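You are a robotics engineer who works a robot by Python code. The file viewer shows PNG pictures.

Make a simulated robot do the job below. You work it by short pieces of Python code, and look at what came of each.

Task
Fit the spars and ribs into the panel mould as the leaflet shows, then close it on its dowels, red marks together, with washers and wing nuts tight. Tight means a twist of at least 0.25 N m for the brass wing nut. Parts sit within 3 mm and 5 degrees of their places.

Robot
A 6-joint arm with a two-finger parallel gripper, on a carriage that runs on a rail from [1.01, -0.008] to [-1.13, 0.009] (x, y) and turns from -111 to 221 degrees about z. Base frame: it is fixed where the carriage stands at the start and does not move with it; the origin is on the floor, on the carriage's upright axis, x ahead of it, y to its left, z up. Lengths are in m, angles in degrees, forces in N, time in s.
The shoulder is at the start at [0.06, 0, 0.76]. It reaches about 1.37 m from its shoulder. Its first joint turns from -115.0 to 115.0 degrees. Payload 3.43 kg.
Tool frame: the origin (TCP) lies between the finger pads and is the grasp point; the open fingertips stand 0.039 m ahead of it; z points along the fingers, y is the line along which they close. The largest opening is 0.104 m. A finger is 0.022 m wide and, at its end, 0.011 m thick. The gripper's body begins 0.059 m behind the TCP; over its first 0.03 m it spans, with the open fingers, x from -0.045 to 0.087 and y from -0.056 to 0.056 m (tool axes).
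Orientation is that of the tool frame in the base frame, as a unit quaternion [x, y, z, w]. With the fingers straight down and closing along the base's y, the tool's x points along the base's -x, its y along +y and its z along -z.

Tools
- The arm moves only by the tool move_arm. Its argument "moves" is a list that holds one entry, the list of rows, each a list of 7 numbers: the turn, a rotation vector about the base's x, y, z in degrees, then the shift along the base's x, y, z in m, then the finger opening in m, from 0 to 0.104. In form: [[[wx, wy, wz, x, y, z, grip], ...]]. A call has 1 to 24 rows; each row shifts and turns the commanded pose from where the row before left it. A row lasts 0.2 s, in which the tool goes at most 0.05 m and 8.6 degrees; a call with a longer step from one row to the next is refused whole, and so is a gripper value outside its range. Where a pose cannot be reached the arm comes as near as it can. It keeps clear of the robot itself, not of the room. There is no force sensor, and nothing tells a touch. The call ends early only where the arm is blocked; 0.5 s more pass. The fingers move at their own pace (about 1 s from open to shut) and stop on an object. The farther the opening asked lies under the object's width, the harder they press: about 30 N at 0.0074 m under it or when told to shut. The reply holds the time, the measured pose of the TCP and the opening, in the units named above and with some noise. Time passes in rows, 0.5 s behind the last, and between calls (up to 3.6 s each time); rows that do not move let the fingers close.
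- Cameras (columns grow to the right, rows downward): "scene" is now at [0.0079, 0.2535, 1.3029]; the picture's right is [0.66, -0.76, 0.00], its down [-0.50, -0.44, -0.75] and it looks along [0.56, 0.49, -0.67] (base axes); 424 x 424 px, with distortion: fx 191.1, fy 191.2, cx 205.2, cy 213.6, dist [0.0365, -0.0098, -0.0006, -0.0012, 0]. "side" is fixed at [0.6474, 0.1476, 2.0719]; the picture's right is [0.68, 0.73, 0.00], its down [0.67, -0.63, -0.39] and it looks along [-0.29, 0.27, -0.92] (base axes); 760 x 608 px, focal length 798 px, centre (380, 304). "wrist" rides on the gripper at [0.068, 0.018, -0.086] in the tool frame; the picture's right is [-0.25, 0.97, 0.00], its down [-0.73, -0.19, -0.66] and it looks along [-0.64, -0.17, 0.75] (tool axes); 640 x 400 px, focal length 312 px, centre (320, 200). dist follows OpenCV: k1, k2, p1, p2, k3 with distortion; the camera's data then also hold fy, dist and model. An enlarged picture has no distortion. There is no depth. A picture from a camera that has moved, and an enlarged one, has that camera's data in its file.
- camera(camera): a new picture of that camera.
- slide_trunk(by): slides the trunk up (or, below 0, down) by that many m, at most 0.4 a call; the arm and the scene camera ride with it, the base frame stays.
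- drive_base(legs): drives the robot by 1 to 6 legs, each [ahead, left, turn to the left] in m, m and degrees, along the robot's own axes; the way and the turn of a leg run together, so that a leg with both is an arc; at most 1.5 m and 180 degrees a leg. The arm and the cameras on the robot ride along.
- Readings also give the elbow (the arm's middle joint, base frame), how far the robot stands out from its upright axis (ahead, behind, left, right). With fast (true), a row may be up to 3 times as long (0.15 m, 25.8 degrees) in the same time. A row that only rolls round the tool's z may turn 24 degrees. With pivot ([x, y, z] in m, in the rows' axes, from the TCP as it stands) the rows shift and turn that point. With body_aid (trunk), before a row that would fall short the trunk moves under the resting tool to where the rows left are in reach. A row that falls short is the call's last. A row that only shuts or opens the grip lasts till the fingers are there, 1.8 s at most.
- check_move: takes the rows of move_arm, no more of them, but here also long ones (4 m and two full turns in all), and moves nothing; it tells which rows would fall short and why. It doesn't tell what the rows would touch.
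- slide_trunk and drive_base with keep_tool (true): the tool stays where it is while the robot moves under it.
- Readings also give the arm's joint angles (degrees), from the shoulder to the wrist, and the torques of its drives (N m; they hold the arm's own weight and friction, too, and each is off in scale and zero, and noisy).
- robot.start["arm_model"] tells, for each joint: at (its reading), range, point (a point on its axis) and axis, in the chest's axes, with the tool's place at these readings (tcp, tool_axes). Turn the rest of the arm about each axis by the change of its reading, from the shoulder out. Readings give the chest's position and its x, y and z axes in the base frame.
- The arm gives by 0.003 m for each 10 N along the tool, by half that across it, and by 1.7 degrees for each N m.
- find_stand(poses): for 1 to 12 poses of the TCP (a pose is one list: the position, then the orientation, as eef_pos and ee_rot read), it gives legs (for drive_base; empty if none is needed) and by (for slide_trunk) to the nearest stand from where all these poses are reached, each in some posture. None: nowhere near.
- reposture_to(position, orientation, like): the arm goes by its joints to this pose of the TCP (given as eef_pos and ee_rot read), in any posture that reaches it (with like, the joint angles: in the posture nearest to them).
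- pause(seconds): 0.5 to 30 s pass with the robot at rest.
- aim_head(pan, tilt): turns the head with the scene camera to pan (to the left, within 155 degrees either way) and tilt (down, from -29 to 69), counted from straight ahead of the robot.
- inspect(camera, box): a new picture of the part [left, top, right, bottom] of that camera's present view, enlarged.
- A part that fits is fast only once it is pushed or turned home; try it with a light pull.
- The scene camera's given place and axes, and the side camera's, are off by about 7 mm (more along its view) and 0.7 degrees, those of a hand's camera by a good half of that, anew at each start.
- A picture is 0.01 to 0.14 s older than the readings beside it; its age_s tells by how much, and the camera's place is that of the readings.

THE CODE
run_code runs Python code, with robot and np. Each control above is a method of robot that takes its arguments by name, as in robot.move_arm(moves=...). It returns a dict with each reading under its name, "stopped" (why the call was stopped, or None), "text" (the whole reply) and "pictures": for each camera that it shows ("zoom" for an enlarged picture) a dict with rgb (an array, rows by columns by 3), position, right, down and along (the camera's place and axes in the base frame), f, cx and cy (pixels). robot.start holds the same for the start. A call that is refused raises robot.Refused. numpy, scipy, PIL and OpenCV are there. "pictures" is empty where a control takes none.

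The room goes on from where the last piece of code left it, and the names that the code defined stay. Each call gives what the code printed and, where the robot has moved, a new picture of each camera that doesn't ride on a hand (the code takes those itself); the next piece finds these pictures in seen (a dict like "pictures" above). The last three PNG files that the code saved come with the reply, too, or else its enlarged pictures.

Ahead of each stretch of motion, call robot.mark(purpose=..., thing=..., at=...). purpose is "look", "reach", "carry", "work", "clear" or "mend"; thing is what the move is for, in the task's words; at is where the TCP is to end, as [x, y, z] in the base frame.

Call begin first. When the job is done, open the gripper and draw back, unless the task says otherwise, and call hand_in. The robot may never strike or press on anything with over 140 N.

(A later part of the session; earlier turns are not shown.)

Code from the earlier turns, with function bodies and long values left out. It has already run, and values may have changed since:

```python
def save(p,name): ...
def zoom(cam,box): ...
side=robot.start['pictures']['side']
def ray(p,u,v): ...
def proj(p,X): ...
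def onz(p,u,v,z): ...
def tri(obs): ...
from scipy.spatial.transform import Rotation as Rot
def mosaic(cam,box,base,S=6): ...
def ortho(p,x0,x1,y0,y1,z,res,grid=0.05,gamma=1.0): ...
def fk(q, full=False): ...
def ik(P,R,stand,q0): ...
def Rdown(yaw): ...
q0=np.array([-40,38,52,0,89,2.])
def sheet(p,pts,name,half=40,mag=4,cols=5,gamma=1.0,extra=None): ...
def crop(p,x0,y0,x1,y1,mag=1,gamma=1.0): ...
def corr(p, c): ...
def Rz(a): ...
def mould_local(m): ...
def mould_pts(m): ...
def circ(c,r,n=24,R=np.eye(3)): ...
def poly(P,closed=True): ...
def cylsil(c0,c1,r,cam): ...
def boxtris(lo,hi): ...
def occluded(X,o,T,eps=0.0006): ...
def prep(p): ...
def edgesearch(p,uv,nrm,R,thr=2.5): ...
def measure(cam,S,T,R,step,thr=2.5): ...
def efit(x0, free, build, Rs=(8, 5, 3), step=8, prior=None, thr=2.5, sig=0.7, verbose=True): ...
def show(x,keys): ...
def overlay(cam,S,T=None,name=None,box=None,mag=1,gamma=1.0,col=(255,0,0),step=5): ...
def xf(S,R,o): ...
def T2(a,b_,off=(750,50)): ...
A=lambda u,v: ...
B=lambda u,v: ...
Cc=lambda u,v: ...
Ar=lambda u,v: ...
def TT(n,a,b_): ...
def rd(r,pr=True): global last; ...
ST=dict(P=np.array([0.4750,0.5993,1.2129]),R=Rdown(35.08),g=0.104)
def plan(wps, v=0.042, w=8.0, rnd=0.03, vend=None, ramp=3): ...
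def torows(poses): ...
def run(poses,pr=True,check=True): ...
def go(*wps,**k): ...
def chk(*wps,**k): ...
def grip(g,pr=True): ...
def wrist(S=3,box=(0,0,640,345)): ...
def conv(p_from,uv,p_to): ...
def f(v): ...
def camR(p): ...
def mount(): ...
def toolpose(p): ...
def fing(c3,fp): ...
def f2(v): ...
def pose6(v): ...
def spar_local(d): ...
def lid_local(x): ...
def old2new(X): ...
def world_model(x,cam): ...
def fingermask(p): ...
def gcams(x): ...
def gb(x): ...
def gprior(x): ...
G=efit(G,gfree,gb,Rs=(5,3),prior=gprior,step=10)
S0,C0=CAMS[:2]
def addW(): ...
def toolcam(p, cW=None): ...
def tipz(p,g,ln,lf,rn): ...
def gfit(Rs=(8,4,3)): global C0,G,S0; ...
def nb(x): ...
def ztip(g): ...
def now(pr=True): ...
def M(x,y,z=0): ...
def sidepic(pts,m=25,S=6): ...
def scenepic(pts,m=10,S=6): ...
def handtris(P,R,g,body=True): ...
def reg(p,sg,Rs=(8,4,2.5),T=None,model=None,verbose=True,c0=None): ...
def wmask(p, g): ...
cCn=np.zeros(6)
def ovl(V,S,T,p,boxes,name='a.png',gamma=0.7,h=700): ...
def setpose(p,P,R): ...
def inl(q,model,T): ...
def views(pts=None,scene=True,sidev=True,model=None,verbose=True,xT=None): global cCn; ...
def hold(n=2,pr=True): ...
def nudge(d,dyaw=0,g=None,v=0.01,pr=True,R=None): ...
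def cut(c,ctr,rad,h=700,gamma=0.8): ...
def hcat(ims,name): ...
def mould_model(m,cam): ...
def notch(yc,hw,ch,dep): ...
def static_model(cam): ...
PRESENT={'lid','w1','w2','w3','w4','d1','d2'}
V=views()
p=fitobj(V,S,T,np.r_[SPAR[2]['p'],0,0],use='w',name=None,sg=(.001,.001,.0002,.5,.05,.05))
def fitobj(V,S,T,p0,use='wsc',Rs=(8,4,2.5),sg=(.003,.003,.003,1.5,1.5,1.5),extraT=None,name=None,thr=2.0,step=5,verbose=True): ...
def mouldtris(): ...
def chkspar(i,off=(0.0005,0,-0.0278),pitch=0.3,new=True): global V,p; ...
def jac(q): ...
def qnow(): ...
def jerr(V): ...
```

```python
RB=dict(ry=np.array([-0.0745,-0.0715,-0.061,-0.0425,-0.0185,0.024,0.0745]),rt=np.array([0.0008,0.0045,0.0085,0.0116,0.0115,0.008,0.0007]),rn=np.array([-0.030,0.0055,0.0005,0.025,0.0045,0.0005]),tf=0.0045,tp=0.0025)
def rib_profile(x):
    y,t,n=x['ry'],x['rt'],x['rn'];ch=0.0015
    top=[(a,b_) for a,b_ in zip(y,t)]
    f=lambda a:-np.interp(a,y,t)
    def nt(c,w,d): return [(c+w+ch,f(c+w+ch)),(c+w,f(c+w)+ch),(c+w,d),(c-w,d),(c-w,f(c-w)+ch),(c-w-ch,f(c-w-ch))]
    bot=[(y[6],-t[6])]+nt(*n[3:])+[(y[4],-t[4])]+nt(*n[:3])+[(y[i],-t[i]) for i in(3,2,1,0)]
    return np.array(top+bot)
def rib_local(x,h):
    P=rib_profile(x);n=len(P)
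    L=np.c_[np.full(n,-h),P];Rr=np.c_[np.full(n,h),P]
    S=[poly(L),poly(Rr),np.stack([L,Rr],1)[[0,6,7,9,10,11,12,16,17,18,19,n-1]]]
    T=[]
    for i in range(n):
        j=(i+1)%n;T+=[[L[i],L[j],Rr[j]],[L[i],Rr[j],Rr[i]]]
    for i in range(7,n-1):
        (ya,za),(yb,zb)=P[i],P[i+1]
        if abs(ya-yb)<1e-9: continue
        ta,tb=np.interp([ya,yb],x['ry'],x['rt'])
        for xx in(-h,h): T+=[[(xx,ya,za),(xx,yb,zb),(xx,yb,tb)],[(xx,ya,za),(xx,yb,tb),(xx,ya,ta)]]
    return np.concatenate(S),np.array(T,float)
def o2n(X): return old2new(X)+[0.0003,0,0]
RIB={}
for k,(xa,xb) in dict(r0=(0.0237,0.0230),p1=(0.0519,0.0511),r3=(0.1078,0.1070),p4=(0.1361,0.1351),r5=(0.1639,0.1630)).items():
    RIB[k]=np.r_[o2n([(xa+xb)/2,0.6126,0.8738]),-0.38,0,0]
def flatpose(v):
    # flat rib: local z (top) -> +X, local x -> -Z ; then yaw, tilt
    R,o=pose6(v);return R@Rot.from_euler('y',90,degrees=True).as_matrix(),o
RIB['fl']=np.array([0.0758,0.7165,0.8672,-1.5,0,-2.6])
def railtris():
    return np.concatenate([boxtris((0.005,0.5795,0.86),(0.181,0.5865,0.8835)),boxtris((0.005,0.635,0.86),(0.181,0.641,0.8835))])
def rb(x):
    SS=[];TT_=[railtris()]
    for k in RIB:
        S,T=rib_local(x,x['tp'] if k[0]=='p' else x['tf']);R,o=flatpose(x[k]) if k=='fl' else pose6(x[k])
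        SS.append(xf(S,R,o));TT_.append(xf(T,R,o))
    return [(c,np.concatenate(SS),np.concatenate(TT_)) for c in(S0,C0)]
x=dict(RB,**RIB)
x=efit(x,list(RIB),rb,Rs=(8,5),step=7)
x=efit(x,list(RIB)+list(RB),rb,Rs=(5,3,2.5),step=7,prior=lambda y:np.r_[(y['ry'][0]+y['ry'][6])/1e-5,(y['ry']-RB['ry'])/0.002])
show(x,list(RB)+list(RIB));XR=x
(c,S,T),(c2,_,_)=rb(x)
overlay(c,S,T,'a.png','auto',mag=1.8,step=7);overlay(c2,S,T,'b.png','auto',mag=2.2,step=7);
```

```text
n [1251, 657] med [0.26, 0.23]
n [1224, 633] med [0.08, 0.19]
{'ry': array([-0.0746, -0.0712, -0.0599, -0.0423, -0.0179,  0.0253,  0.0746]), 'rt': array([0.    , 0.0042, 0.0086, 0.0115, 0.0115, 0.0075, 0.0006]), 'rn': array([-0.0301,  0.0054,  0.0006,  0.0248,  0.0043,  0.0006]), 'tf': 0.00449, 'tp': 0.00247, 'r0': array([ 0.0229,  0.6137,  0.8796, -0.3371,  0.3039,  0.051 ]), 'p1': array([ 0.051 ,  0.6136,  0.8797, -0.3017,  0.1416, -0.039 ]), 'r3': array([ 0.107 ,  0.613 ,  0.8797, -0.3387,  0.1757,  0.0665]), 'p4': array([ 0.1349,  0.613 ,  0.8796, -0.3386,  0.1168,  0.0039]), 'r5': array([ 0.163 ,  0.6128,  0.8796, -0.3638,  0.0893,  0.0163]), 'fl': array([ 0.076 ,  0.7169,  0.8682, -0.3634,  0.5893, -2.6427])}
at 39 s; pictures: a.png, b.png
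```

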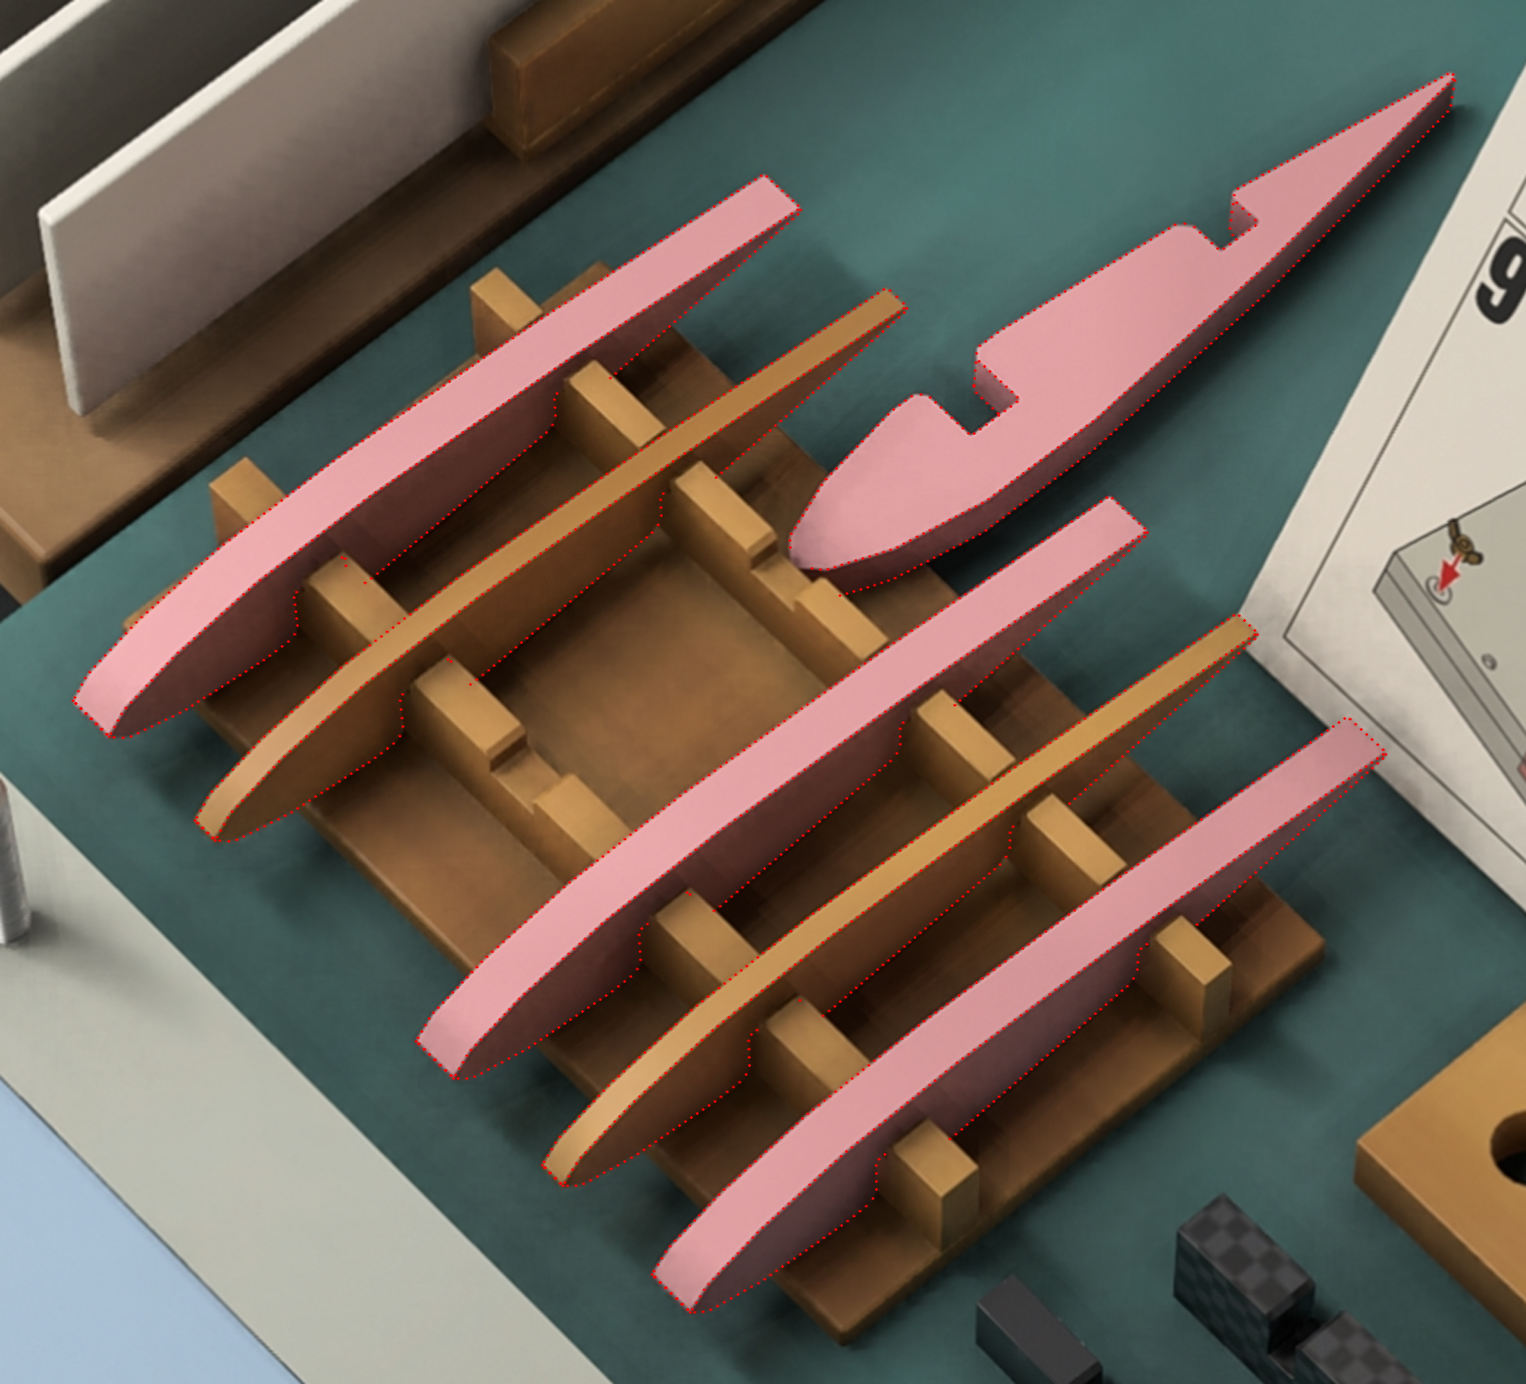

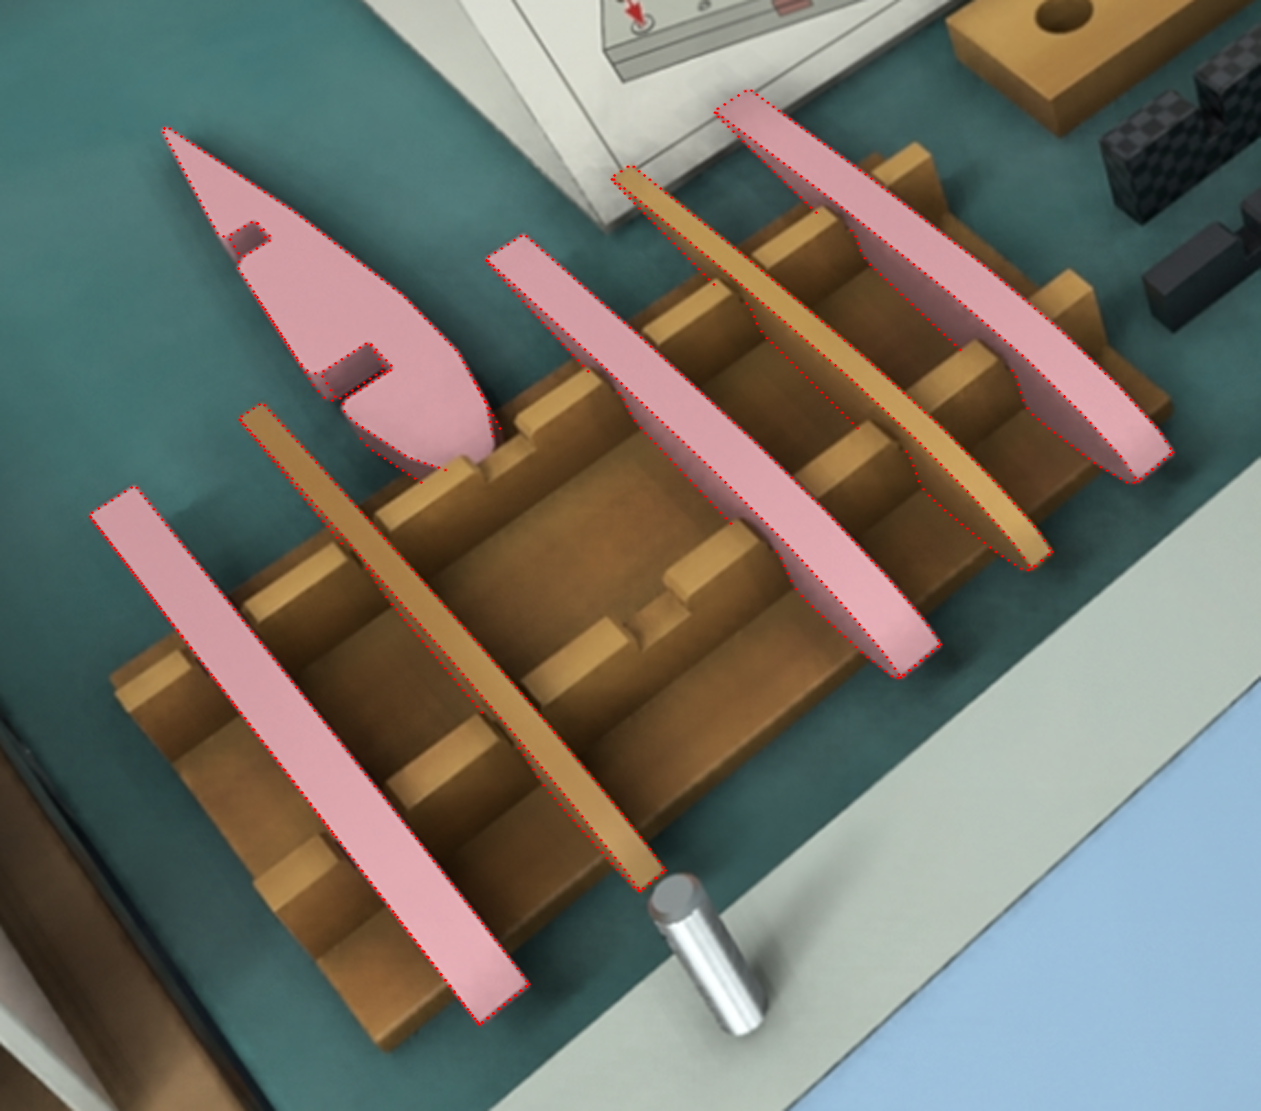

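```python
for k in RB: RB[k]=XR[k]
for k in RIB: RIB[k]=XR[k]
RB['rt'][0]=0.0003
ps=mosaic('side',[265,20,450,190],side,4);ps=corr(ps,G['cS'])
pc=corr(corr(mosaic('scene',[85,110,215,265],robot.camera(camera='scene')['pictures']['scene'],6),G['cC0']),cCn)
save(ps,'a.png');save(pc,'b.png');PS,PC=ps,pc
```

```text
at 39 s; pictures: a.png, b.png
```

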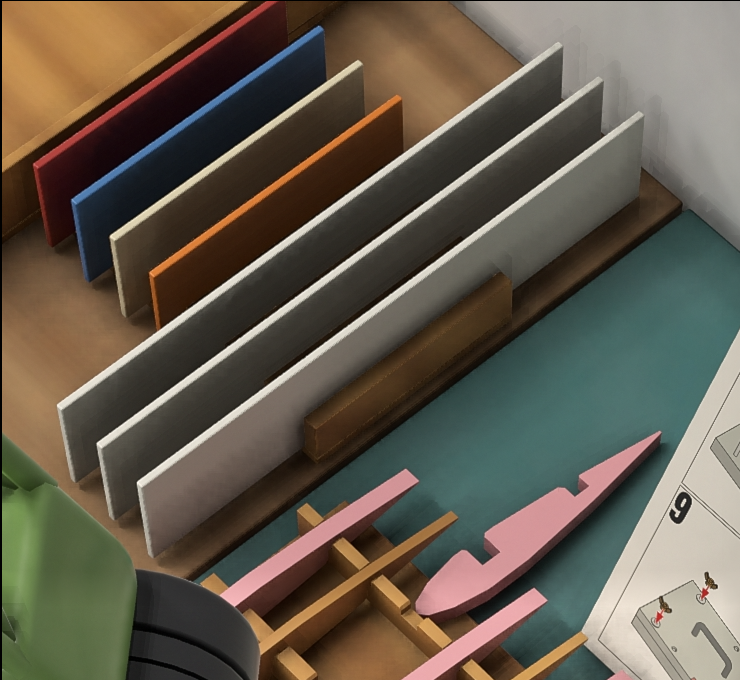

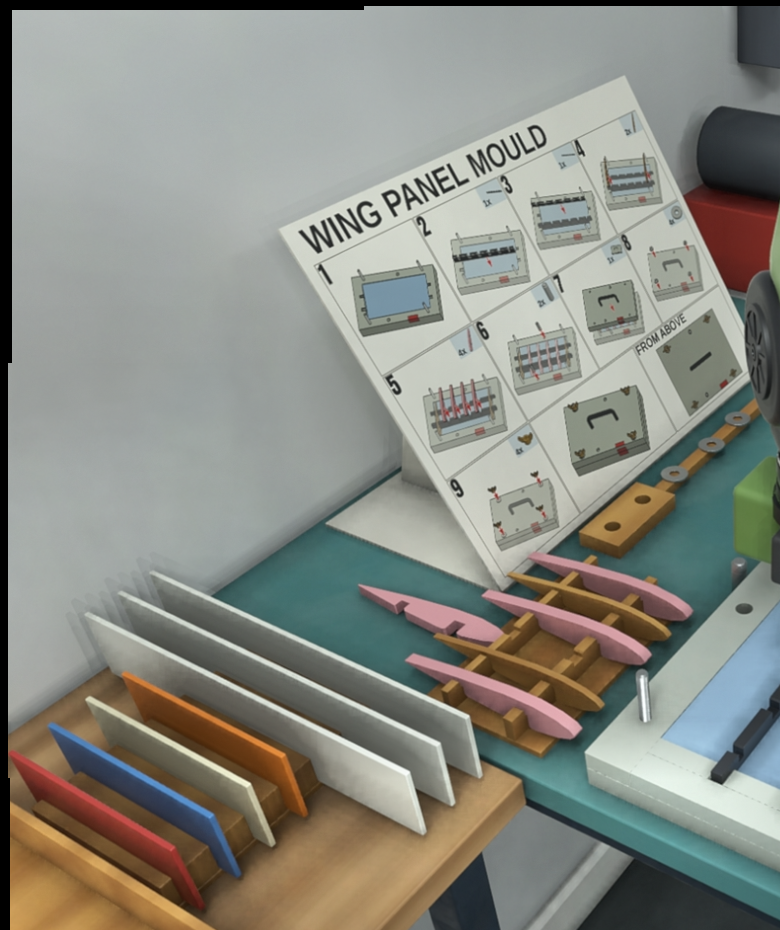

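```python
sd=corr(side,G['cS'])
print('plate',tri([(PS,141,482),(PC,467,716)]),tri([(PS,641,113),(PC,152,573)]))
LF=[tri([(sd,488.5,30.5),(PC,279,229)])[0],tri([(sd,706.5,210),(PC,625,76)])[0],onz(sd,589,345,0.86),onz(sd,411,179.5,0.86)];print(np.array(LF))
ZG={'p':0.0025,'r':-0.003}   # finger tip height over the chord line
YG=-0.005
def ribgrasp(k):
    th=0.005 if k[0]=='p' else 0.009
    R,o=pose6(np.r_[RIB[k][:3],-0.34]);return o+R@[0,YG,ZG[k[0]]+ztip(th)],(0.014 if k[0]=='p' else 0.018)
Pg,go_=ribgrasp('p1');print(Pg)
assert tri([(PS,141,482),(PC,467,716)])[0][2]<0.95
robot.mark(purpose='clear',thing='rear spar',at=[0.163,0.433,0.96])
P0=ST['P']+[0,0,0.0025]
run([(P0,ST['R'],0.0),(P0,ST['R'],0.014),(P0,ST['R'],0.014),(P0+[0,0,0.001],ST['R'],0.014)])
robot.mark(purpose='reach',thing='ply rib',at=[float(a) for a in Pg])
go(([0.163,0.433,0.975],),([Pg[0],Pg[1],0.975],Rdown(90-0.34)),(Pg+[0,0,0.022],None,None,0.025),rnd=0.04)
def pv(k):
    global V,p
    V=views([M(0,0,0)],scene=False,sidev=False,verbose=False);print('seen-cmd',(V['P']-ST['P'])*1000,'jerr',jerr(V).round(2))
    S=[static_model(V['w'])];T=[V['w']['T']]
    for n in RIB:
        if n in PRESENT:
            s_,t_=rib_local(RB,RB['tp'] if n[0]=='p' else RB['tf']);R,o=flatpose(RIB[n]) if n=='fl' else pose6(RIB[n]);S.append(xf(s_,R,o));T.append(xf(t_,R,o))
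    overlay(V['w'],np.concatenate(S),np.concatenate(T),'a.png',mag=0.7)
PRESENT|=set(RIB)
pv('p1')
```

```text
plate (array([-0.0311,  0.5806,  0.9213]), [np.float64(0.000648360061985777), np.float64(0.0006483600619857369)]) (array([-0.0297,  0.8773,  0.92  ]), [np.float64(0.0009153766122367081), np.float64(0.0009153766122367438)])
[[0.1301 0.8415 1.1246]
 [0.548  0.8371 1.1252]
 [0.5486 0.6928 0.86  ]
 [0.1278 0.6954 0.86  ]]
[0.0509 0.6086 0.9029]
t 40.5 rows 4 stop None cmd [0.1628 0.4327 0.9113] err mm [0.2 1.3 0.7] deg [-0.   -0.03 -0.06] gap 0.0137 
   q [-7.8, 22.7, 0.0, 126.9, -0.2, 30.4, -136.4] tq [4.97, -42.03, 1.1, -4.54, -0.27, -0.58, 0.08] chest z 0.8803
t 42.0 rows 17 stop None cmd [0.0509 0.6086 0.9249] err mm [  89.5 -140.6   49.7] deg [-0.26 -0.09 72.85] gap 0.0137 
   q [-11.8, 18.7, 0.0, 122.4, -0.5, 38.8, -115.2] tq [4.61, -38.92, 1.24, -7.31, -0.27, -0.5, 0.16] chest z 0.8803
t: 42.0
eef_pos: [0.1404, 0.468, 0.9746]
ee_rot: [0.988, -0.152, 0.002, 0.001]
finger_gap: 0.0137
joint angles: [-11.8, 18.7, 0.0, 122.4, -0.5, 38.8, -115.2]
joint torques: [4.61, -38.92, 1.24, -7.31, -0.27, -0.5, 0.16]
elbow: [-0.0839, 0.2341, 1.5223]
out of reach, approached as far as the arm can: row 5 (row 5: the arm would meet the robot's body; short by 0.005 m and 2.0 degrees)
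joints allow a turn about the tool's z of: [280.0, -50.0]
trunk travel left (down, up): [-0.495, 0.495]
robot x, y, heading: [-0.3128, 0.0034, 35.3]
stands out: [1.341, 0.93, 0.719, 1.013]
chest position: [-0.3123, 0.0027, 0.8803]
chest axes: [[0.8179, 0.5753, 0.0], [-0.5753, 0.8179, 0.0], [0.0, 0.0, 1.0]]
head pan, tilt: [-5.0, 40.1]
Traceback (most recent call last):
  File "code52", line 15, in <module>
    go(([0.163,0.433,0.975],),([Pg[0],Pg[1],0.975],Rdown(90-0.34)),(Pg+[0,0,0.022],None,None,0.025),rnd=0.04)
    ~~^^^^^^^^^^^^^^^^^^^^^^^^^^^^^^^^^^^^^^^^^^^^^^^^^^^^^^^^^^^^^^^^^^^^^^^^^^^^^^^^^^^^^^^^^^^^^^^^^^^^^^^
  File "code17", line 48, in go
    return run(plan(wps,**k),pr)
  File "code17", line 44, in run
    print(r['text']);raise RuntimeError('stopped')
                     ^^^^^^^^^^^^^^^^^^^^^^^^^^^^^
RuntimeError: stopped
at 42 s; pictures: scene, side
```

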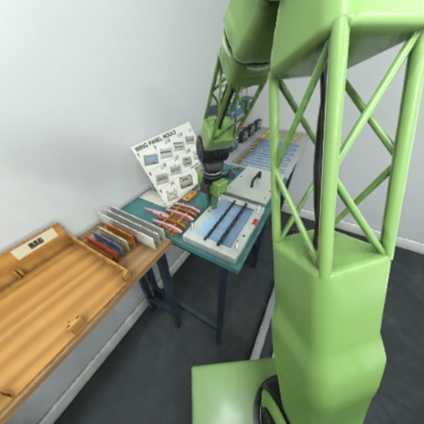

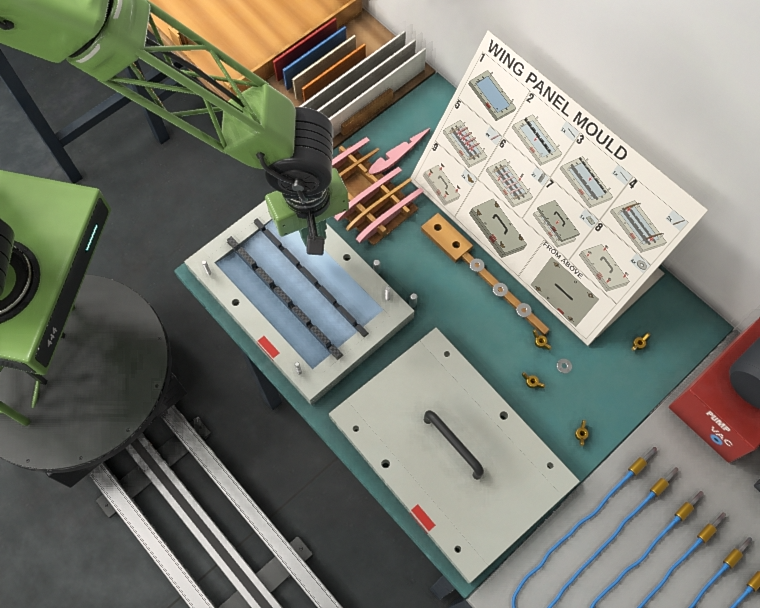

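```python
def resync(P=None,R=None):
    P_,R_=now(False)
    ST['P']=(np.array(last['eef_pos'])*2+P_)/3 if P is None else P
    ST['R']=Rot.from_matrix([Rot.from_quat(last['ee_rot']).as_matrix(),R_]).mean().as_matrix() if R is None else R
resync();print(ST['P'],Rot.from_matrix(ST['R']@Rdown(0).T).as_rotvec(degrees=True))
def chk1(P,R):
    row=[float(a) for a in np.r_[Rot.from_matrix(R@ST['R'].T).as_rotvec(degrees=True),np.array(P)-ST['P'],ST['g']]]
    print(np.round(P,3),robot.check_move(moves=[[row]])['text'])
chk1([0.14,0.468,0.975],Rdown(90))
chk1([0.051,0.608,0.975],Rdown(90))
chk1([0.135,0.608,0.975],Rdown(90))
chk1([0.047,0.40,0.975],Rdown(90))
chk1([0.047,0.315,0.975],Rdown(90))
chk1([0.28,0.315,0.975],Rdown(90))
chk1([0.4,-0.3,0.975],Rdown(90))
chk1([0.1,-0.45,0.975],Rdown(90))
print(robot.find_stand(poses=[[0.051,0.608,0.9,0.7071,-0.7071,0,0],[0.023,0.608,0.97,0.7071,-0.7071,0,0],[0.047,0.40,0.98,0.7071,-0.7071,0,0],[0.276,0.40,0.92,0.7071,-0.7071,0,0]])['text'])
```

```text
[0.1406 0.4677 0.9748] [ -0.3821   0.1735 162.4645]
[0.14  0.468 0.975] every row is in reach
[0.051 0.608 0.975] would fall short: row 1 (row 1: the arm would meet the robot's body; short by 0.167 m and 72.0 degrees; no clear posture reaches the last pose from here; with body_aid the robot looks for a place from which the rows are in reach)
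[0.135 0.608 0.975] would fall short: row 1 (row 1: the arm would meet the robot's body; short by 0.14 m and 72.0 degrees; the last pose is in reach with the trunk moved by 0.05 m; with body_aid the robot looks for a place from which the rows are in reach)
[0.047 0.4   0.975] would fall short: row 1 (row 1: the arm would meet the robot's body; short by 0.113 m and 71.0 degrees; the last pose is in reach with the trunk moved by 0.05 m; with body_aid the robot looks for a place from which the rows are in reach)
[0.047 0.315 0.975] every row is in reach
[0.28  0.315 0.975] every row is in reach
[ 0.4   -0.3    0.975] would fall short: row 1 (row 1: the arm would meet the robot's body; short by 0.577 m and 51.0 degrees; no clear posture reaches the last pose from here; with body_aid the robot looks for a place from which the rows are in reach)
[ 0.1   -0.45   0.975] would fall short: row 1 (row 1: the arm would meet the robot's body; short by 0.658 m and 52.0 degrees; another posture of the arm reaches the last pose; with body_aid the robot looks for a place from which the rows are in reach)
legs: [[-0.0774, 0.0554, 0.0]]
by: 0.1
at 42 s; pictures: scene, side
```

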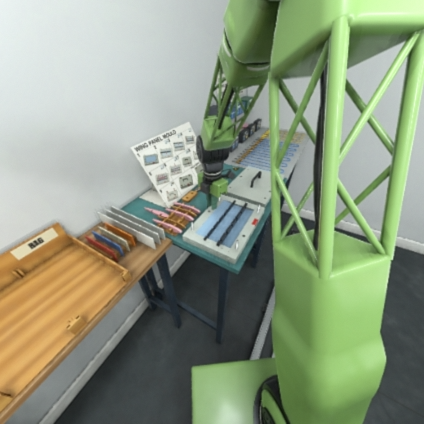

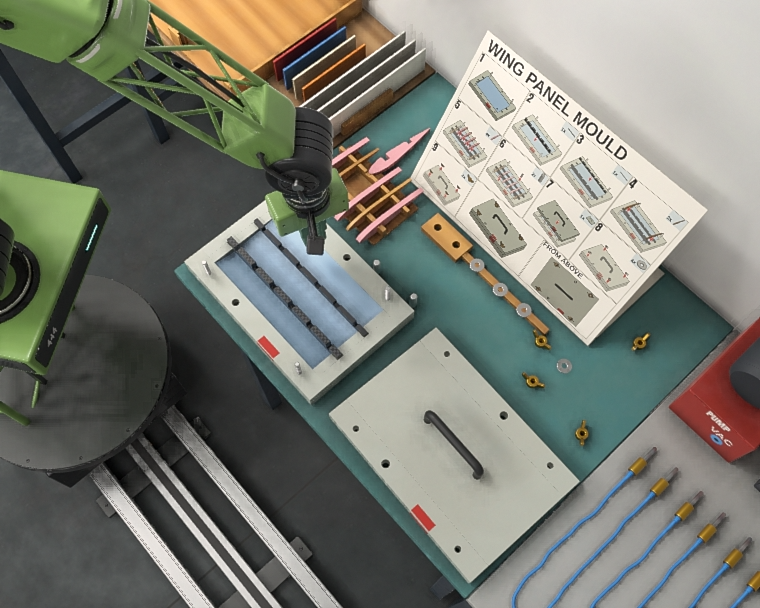

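```python
import re
def shoulder():
    b_=last['chest position'];ax=np.array(last['chest axes'][0]);return np.array(b_)+0.06*ax,np.degrees(np.arctan2(ax[1],ax[0]))
def chkp(poses):
    rows=torows([(np.array(p_,float),R,ST['g']) for p_,R in poses]);return robot.check_move(moves=[rows])['text']
sh,hd=shoulder()
def pol(r,q1,z): a=np.radians(hd-q1);return [sh[0]+r*np.cos(a),sh[1]+r*np.sin(a),z]
for z in(0.9,1.05):
  for r in(0.45,0.55,0.7,0.85,1.0):
    o=[]
    for sg_ in(-1,1):
        qs=np.arange(0,23)*2*sg_
        t=chkp([(pol(r,q,z),ST['R']) for q in qs])
        m=re.search(r'fall short: rows? (\d+)',t);o.append(qs[int(m.group(1))-1] if m else None)
    q,e=ik(pol(r,0,z),Rdown(90),(-0.3123,hd,0.8803),q0)
    print(z,r,o,q.round(0)[:3])
print(t)
```

```text
0.9 0.45 [np.int64(-14), np.int64(14)] [ -0.  17. 142.]
0.9 0.55 [np.int64(-12), np.int64(14)] [ -0.  22. 131.]
0.9 0.7 [np.int64(-12), np.int64(12)] [ -0.  30. 113.]
0.9 0.85 [np.int64(-12), np.int64(12)] [-0. 39. 92.]
0.9 1.0 [np.int64(-12), np.int64(12)] [-0. 51. 65.]
1.05 0.45 [np.int64(-14), np.int64(14)] [ -0.   4. 132.]
1.05 0.55 [np.int64(-12), np.int64(14)] [ -0.  12. 122.]
1.05 0.7 [np.int64(-12), np.int64(12)] [ -0.  22. 104.]
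1.05 0.85 [np.int64(-12), np.int64(12)] [-0. 33. 83.]
1.05 1.0 [np.int64(-12), np.int64(12)] [-0. 48. 54.]
would fall short: row 7, 8, 9, 10, 11, 12, 13, 14, 15, 16, 17, 18, 19, 20, 21, 22, 23 (row 7: the arm would meet the robot's body; short by 0.004 m and 0.0 degrees; no clear posture reaches the last pose from here; with body_aid the robot looks for a place from which the rows are in reach)
at 42 s; pictures: scene, side
```

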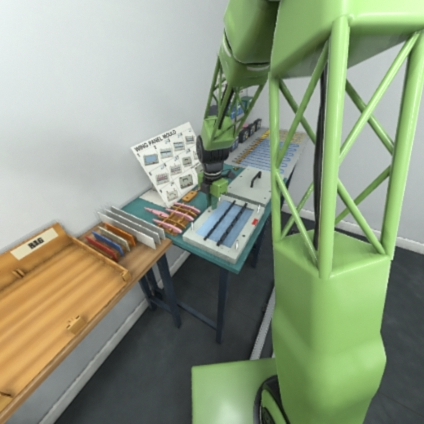

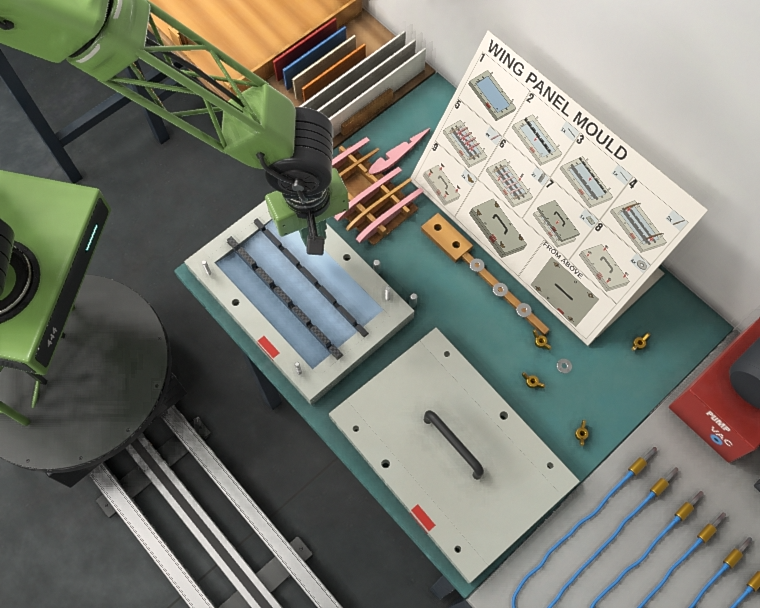

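```python
for q in(-13,-16,-18,-20,-22,-24,-26,-30,-40,-60,16,20,22,24,26,30,40,60):
    t=chkp([(pol(0.7,q,0.95),Rdown(90))]);print(q,t[t.find('degrees;')+8:t.find('; with body')])
```

```text
-13  the last pose is in reach with the trunk moved by 0.05 m
-16  the last pose is in reach with the trunk moved by 0.05 m
-18  the last pose is in reach with the trunk moved by 0.05 m
-20  the last pose is in reach with the trunk moved by 0.05 m
-22  no clear posture reaches the last pose from here
-24  no clear posture reaches the last pose from here
-26  no clear posture reaches the last pose from here
-30  no clear posture reaches the last pose from here
-40  no clear posture reaches the last pose from here
-60  no clear posture reaches the last pose from here
16  the last pose is in reach with the trunk moved by 0.05 m
20  the last pose is in reach with the trunk moved by 0.05 m
22  no clear posture reaches the last pose from here
24  no clear posture reaches the last pose from here
26  no clear posture reaches the last pose from here
30  no clear posture reaches the last pose from here
40  no clear posture reaches the last pose from here
60  no clear posture reaches the last pose from here
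at 42 s; pictures: scene, side
```

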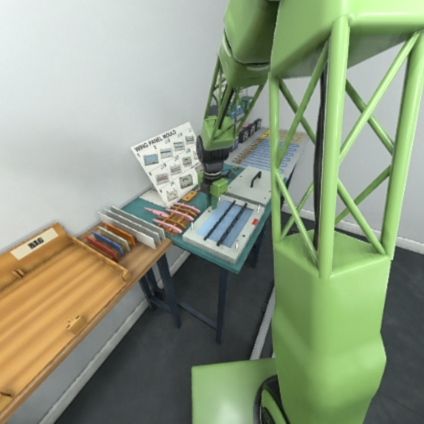

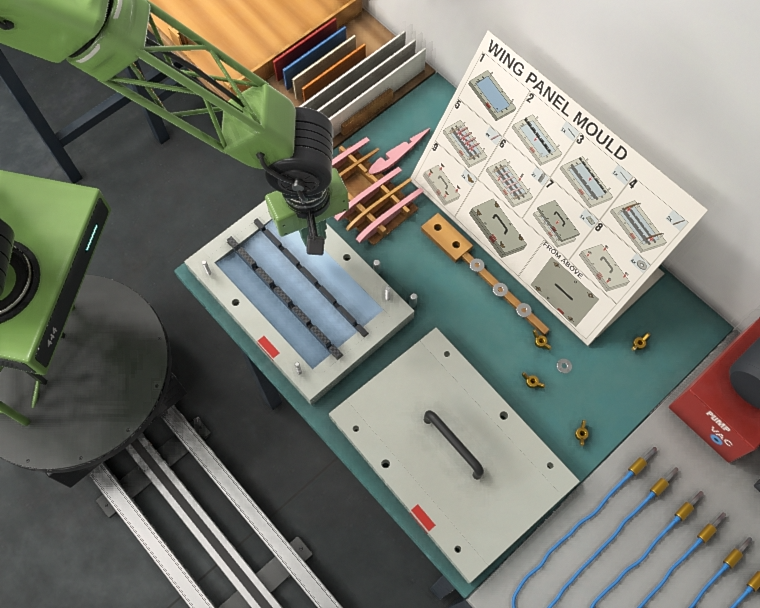

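```python
robot.mark(purpose='reach',thing='ply rib',at=[float(a) for a in Pg])
r=rd(robot.slide_trunk(by=0.055,keep_tool=True))
r=rd(robot.drive_base(legs=[[0,0,8.2]]))
resync();print(ST['P'],Rot.from_matrix(ST['R']@Rdown(0).T).as_rotvec(degrees=True))
sh,hd=shoulder();HEAD=hd;print(sh,hd)
for sg_ in(-1,1):
    qs=(14+np.arange(0,20)*0.5)*sg_
    t=chkp([(pol(0.68,q,0.95),ST['R']) for q in qs]);m=re.search(r'fall short: rows? (\d+)',t);print(qs[int(m.group(1))-1] if m else None)
for P_ in([0.023,0.609,0.975],[0.076,0.705,0.89],[0.52,0.408,0.93],[0.046,0.315,0.94],[0.6,0.757,0.885]): chk1(P_,Rdown(90))
```

```text
t 43.4 stop None pos [0.1402, 0.4678, 0.9741] rot [0.989, -0.151, 0.002, 0.0] gap 0.0137 
  q [-11.7, 22.3, 0.0, 125.4, -0.5, 32.2, -115.3] tq [4.78, -41.55, 0.93, -5.86, -0.4, -0.42, 0.1] base [-0.3128, 0.0034, 35.3] chest [-0.3137, 0.003, 0.9338]
t 44.5 stop None pos [0.0718, 0.5272, 0.9731] rot [0.996, -0.086, 0.003, 0.0] gap 0.0137 
  q [-11.7, 22.3, 0.0, 125.4, -0.5, 32.2, -114.8] tq [5.18, -42.43, 1.32, -4.92, -0.25, -0.55, 0.17] base [-0.3123, 0.006, 42.9] chest [-0.3137, 0.0031, 0.9338]
[0.0719 0.5269 0.9741] [ -0.505    0.085  170.0833]
[-0.27    0.0442  0.9338] 43.18870314609552
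-21.5
22.0
[0.023 0.609 0.975] every row is in reach
[0.076 0.705 0.89 ] every row is in reach
[0.52  0.408 0.93 ] every row is in reach
[0.046 0.315 0.94 ] every row is in reach
[0.6   0.757 0.885] every row is in reach
at 45 s; pictures: scene, side
```

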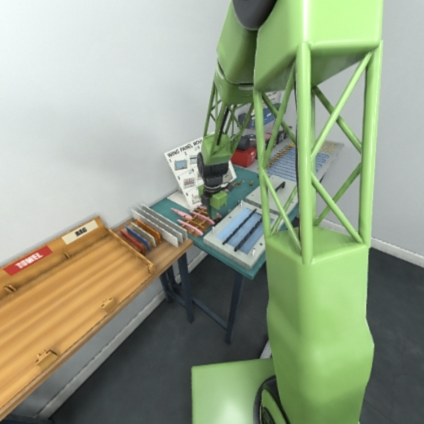

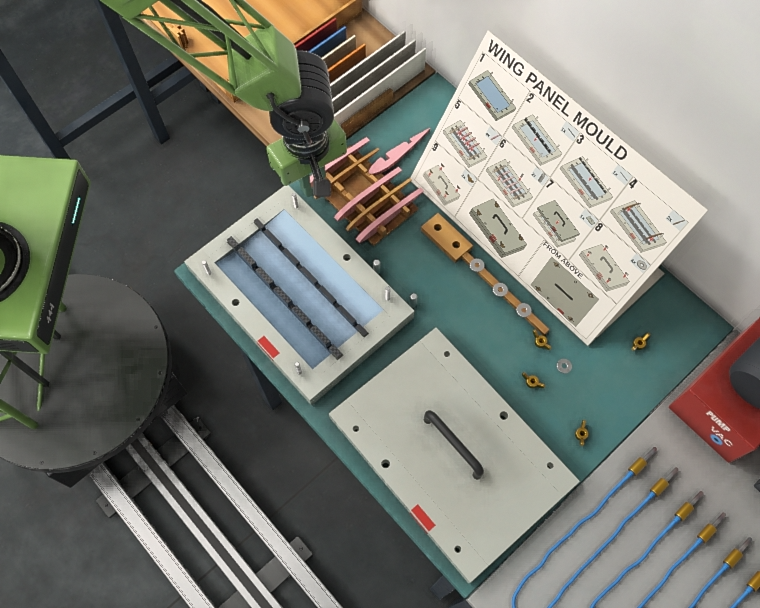

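```python
def go(*wps,**k):
    pr=k.pop('pr',True);ps=plan(wps,**k)
    st=max(1,int(np.ceil(len(ps)/23)));q=ps[st-1::st]+([ps[-1]] if len(ps)%st else [])
    t=robot.check_move(moves=[torows(q)])['text']
    if 'every row is in reach' not in t: raise RuntimeError(t)
    return run(ps,pr)
def ribs_model(names):
    S=[];T=[]
    for n in names:
        s_,t_=rib_local(RB,RB['tp'] if n[0]=='p' else RB['tf']);R,o=flatpose(RIB[n]) if n=='fl' else pose6(RIB[n]);S.append(xf(s_,R,o));T.append(xf(t_,R,o))
    return (np.concatenate(S),np.concatenate(T)) if S else (np.zeros((0,2,3)),np.zeros((0,3,3)))
def pv(k):
    global V,p
    Sr,Tr=ribs_model([n for n in RIB if n in PRESENT])
    V=views([M(0,0,0)],scene=False,sidev=False,verbose=False,model=lambda c:np.concatenate([static_model(c),Sr]),xT=np.concatenate([Tr,railtris()]));print('seen',V['P'],'seen-cmd',(V['P']-ST['P'])*1000,Rot.from_matrix(V['R']@ST['R'].T).as_rotvec(degrees=True).round(2),'jerr',jerr(V).round(2))
    overlay(V['w'],np.concatenate([static_model(V['w']),Sr]),np.concatenate([V['w']['T'],Tr]),'a.png',mag=0.7)
PRESENT|=set(RIB)
go(([Pg[0],Pg[1],0.96],Rdown(90-0.34)),(Pg+[0,0,0.02],None,None,0.02),rnd=0.02)
pv('p1')
```

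```text
t 47.8 rows 14 stop None cmd [0.0509 0.6086 0.9229] err mm [-0.3  0.2  0. ] deg [-0.   -0.16  0.02] gap 0.0137 
   q [-17.3, 29.2, 0.0, 120.6, 0.1, 30.1, -29.2] tq [4.46, -47.04, 0.96, -4.98, -0.26, -0.41, 0.18] chest z 0.9338
seen [0.0501 0.6071 0.9242] seen-cmd [-0.8683 -1.42    1.3357] [0.06 0.14 0.05] jerr [ 0.05 -0.18  0.15  0.3   0.05 -0.36]
at 48 s; pictures: scene, side, a.png
```

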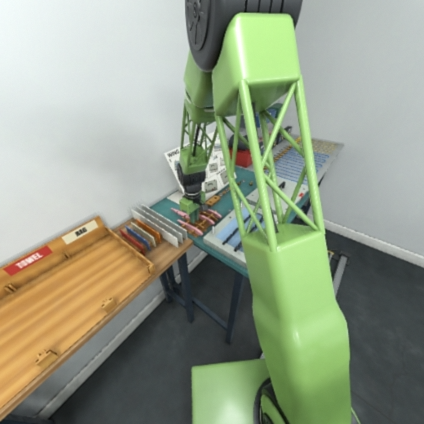

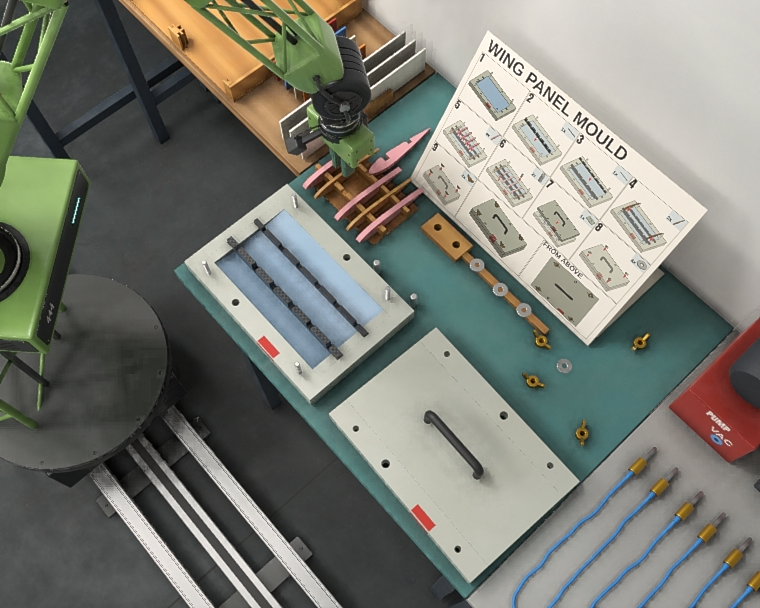

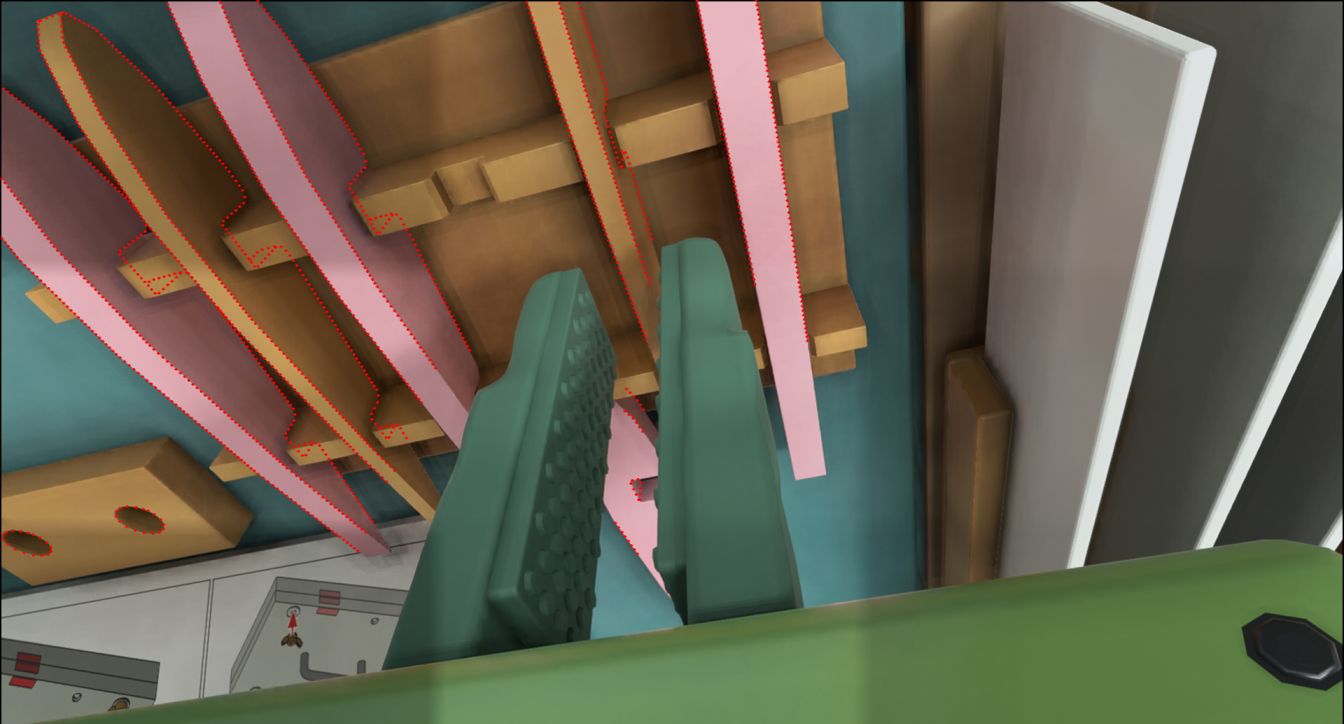

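```python
def ribpick(k):
    global INH
    Pg,_=ribgrasp(k)
    go((ST['P']+(Pg-V['P']),),v=0.01)
    grip(0.0)
    pv(k)
    R,o=pose6(np.r_[RIB[k][:4],0,0]);INH=(V['R'].T@R,V['R'].T@(o-V['P']));print('in hand',INH[1]*1000,Rot.from_matrix(Rdown(90)@INH[0]).as_rotvec(degrees=True))
ribpick('p1')
```

```text
t 49.0 rows 5 stop None cmd [0.0518 0.61   0.9016] err mm [-1.2  0.2  0.5] deg [-0.08 -0.08  0.02] gap 0.0137 
   q [-17.3, 30.9, 0.0, 121.2, 0.1, 27.9, -29.3] tq [4.67, -50.4, 1.15, -4.0, -0.41, -0.4, 0.18] chest z 0.9338
t 49.8 rows 1 stop None cmd [0.0518 0.61   0.9016] err mm [-1.1  0.1  0.7] deg [-0.   -0.16  0.02] gap 0.0048 
   q [-17.3, 30.9, 0.0, 121.2, 0.1, 27.9, -29.3] tq [5.36, -49.33, 0.74, -3.42, -0.34, -0.57, 0.13] chest z 0.9338
seen [0.0508 0.6084 0.9022] seen-cmd [-0.9738 -1.625   0.6853] [-0.04  0.11  0.03] jerr [ 0.02 -0.13  0.17  0.17  0.04 -0.2 ]
in hand [-5.2198 -0.1512 22.5561] [ 0.036  -0.1133  0.0125]
at 50 s; pictures: scene, side, a.png
```

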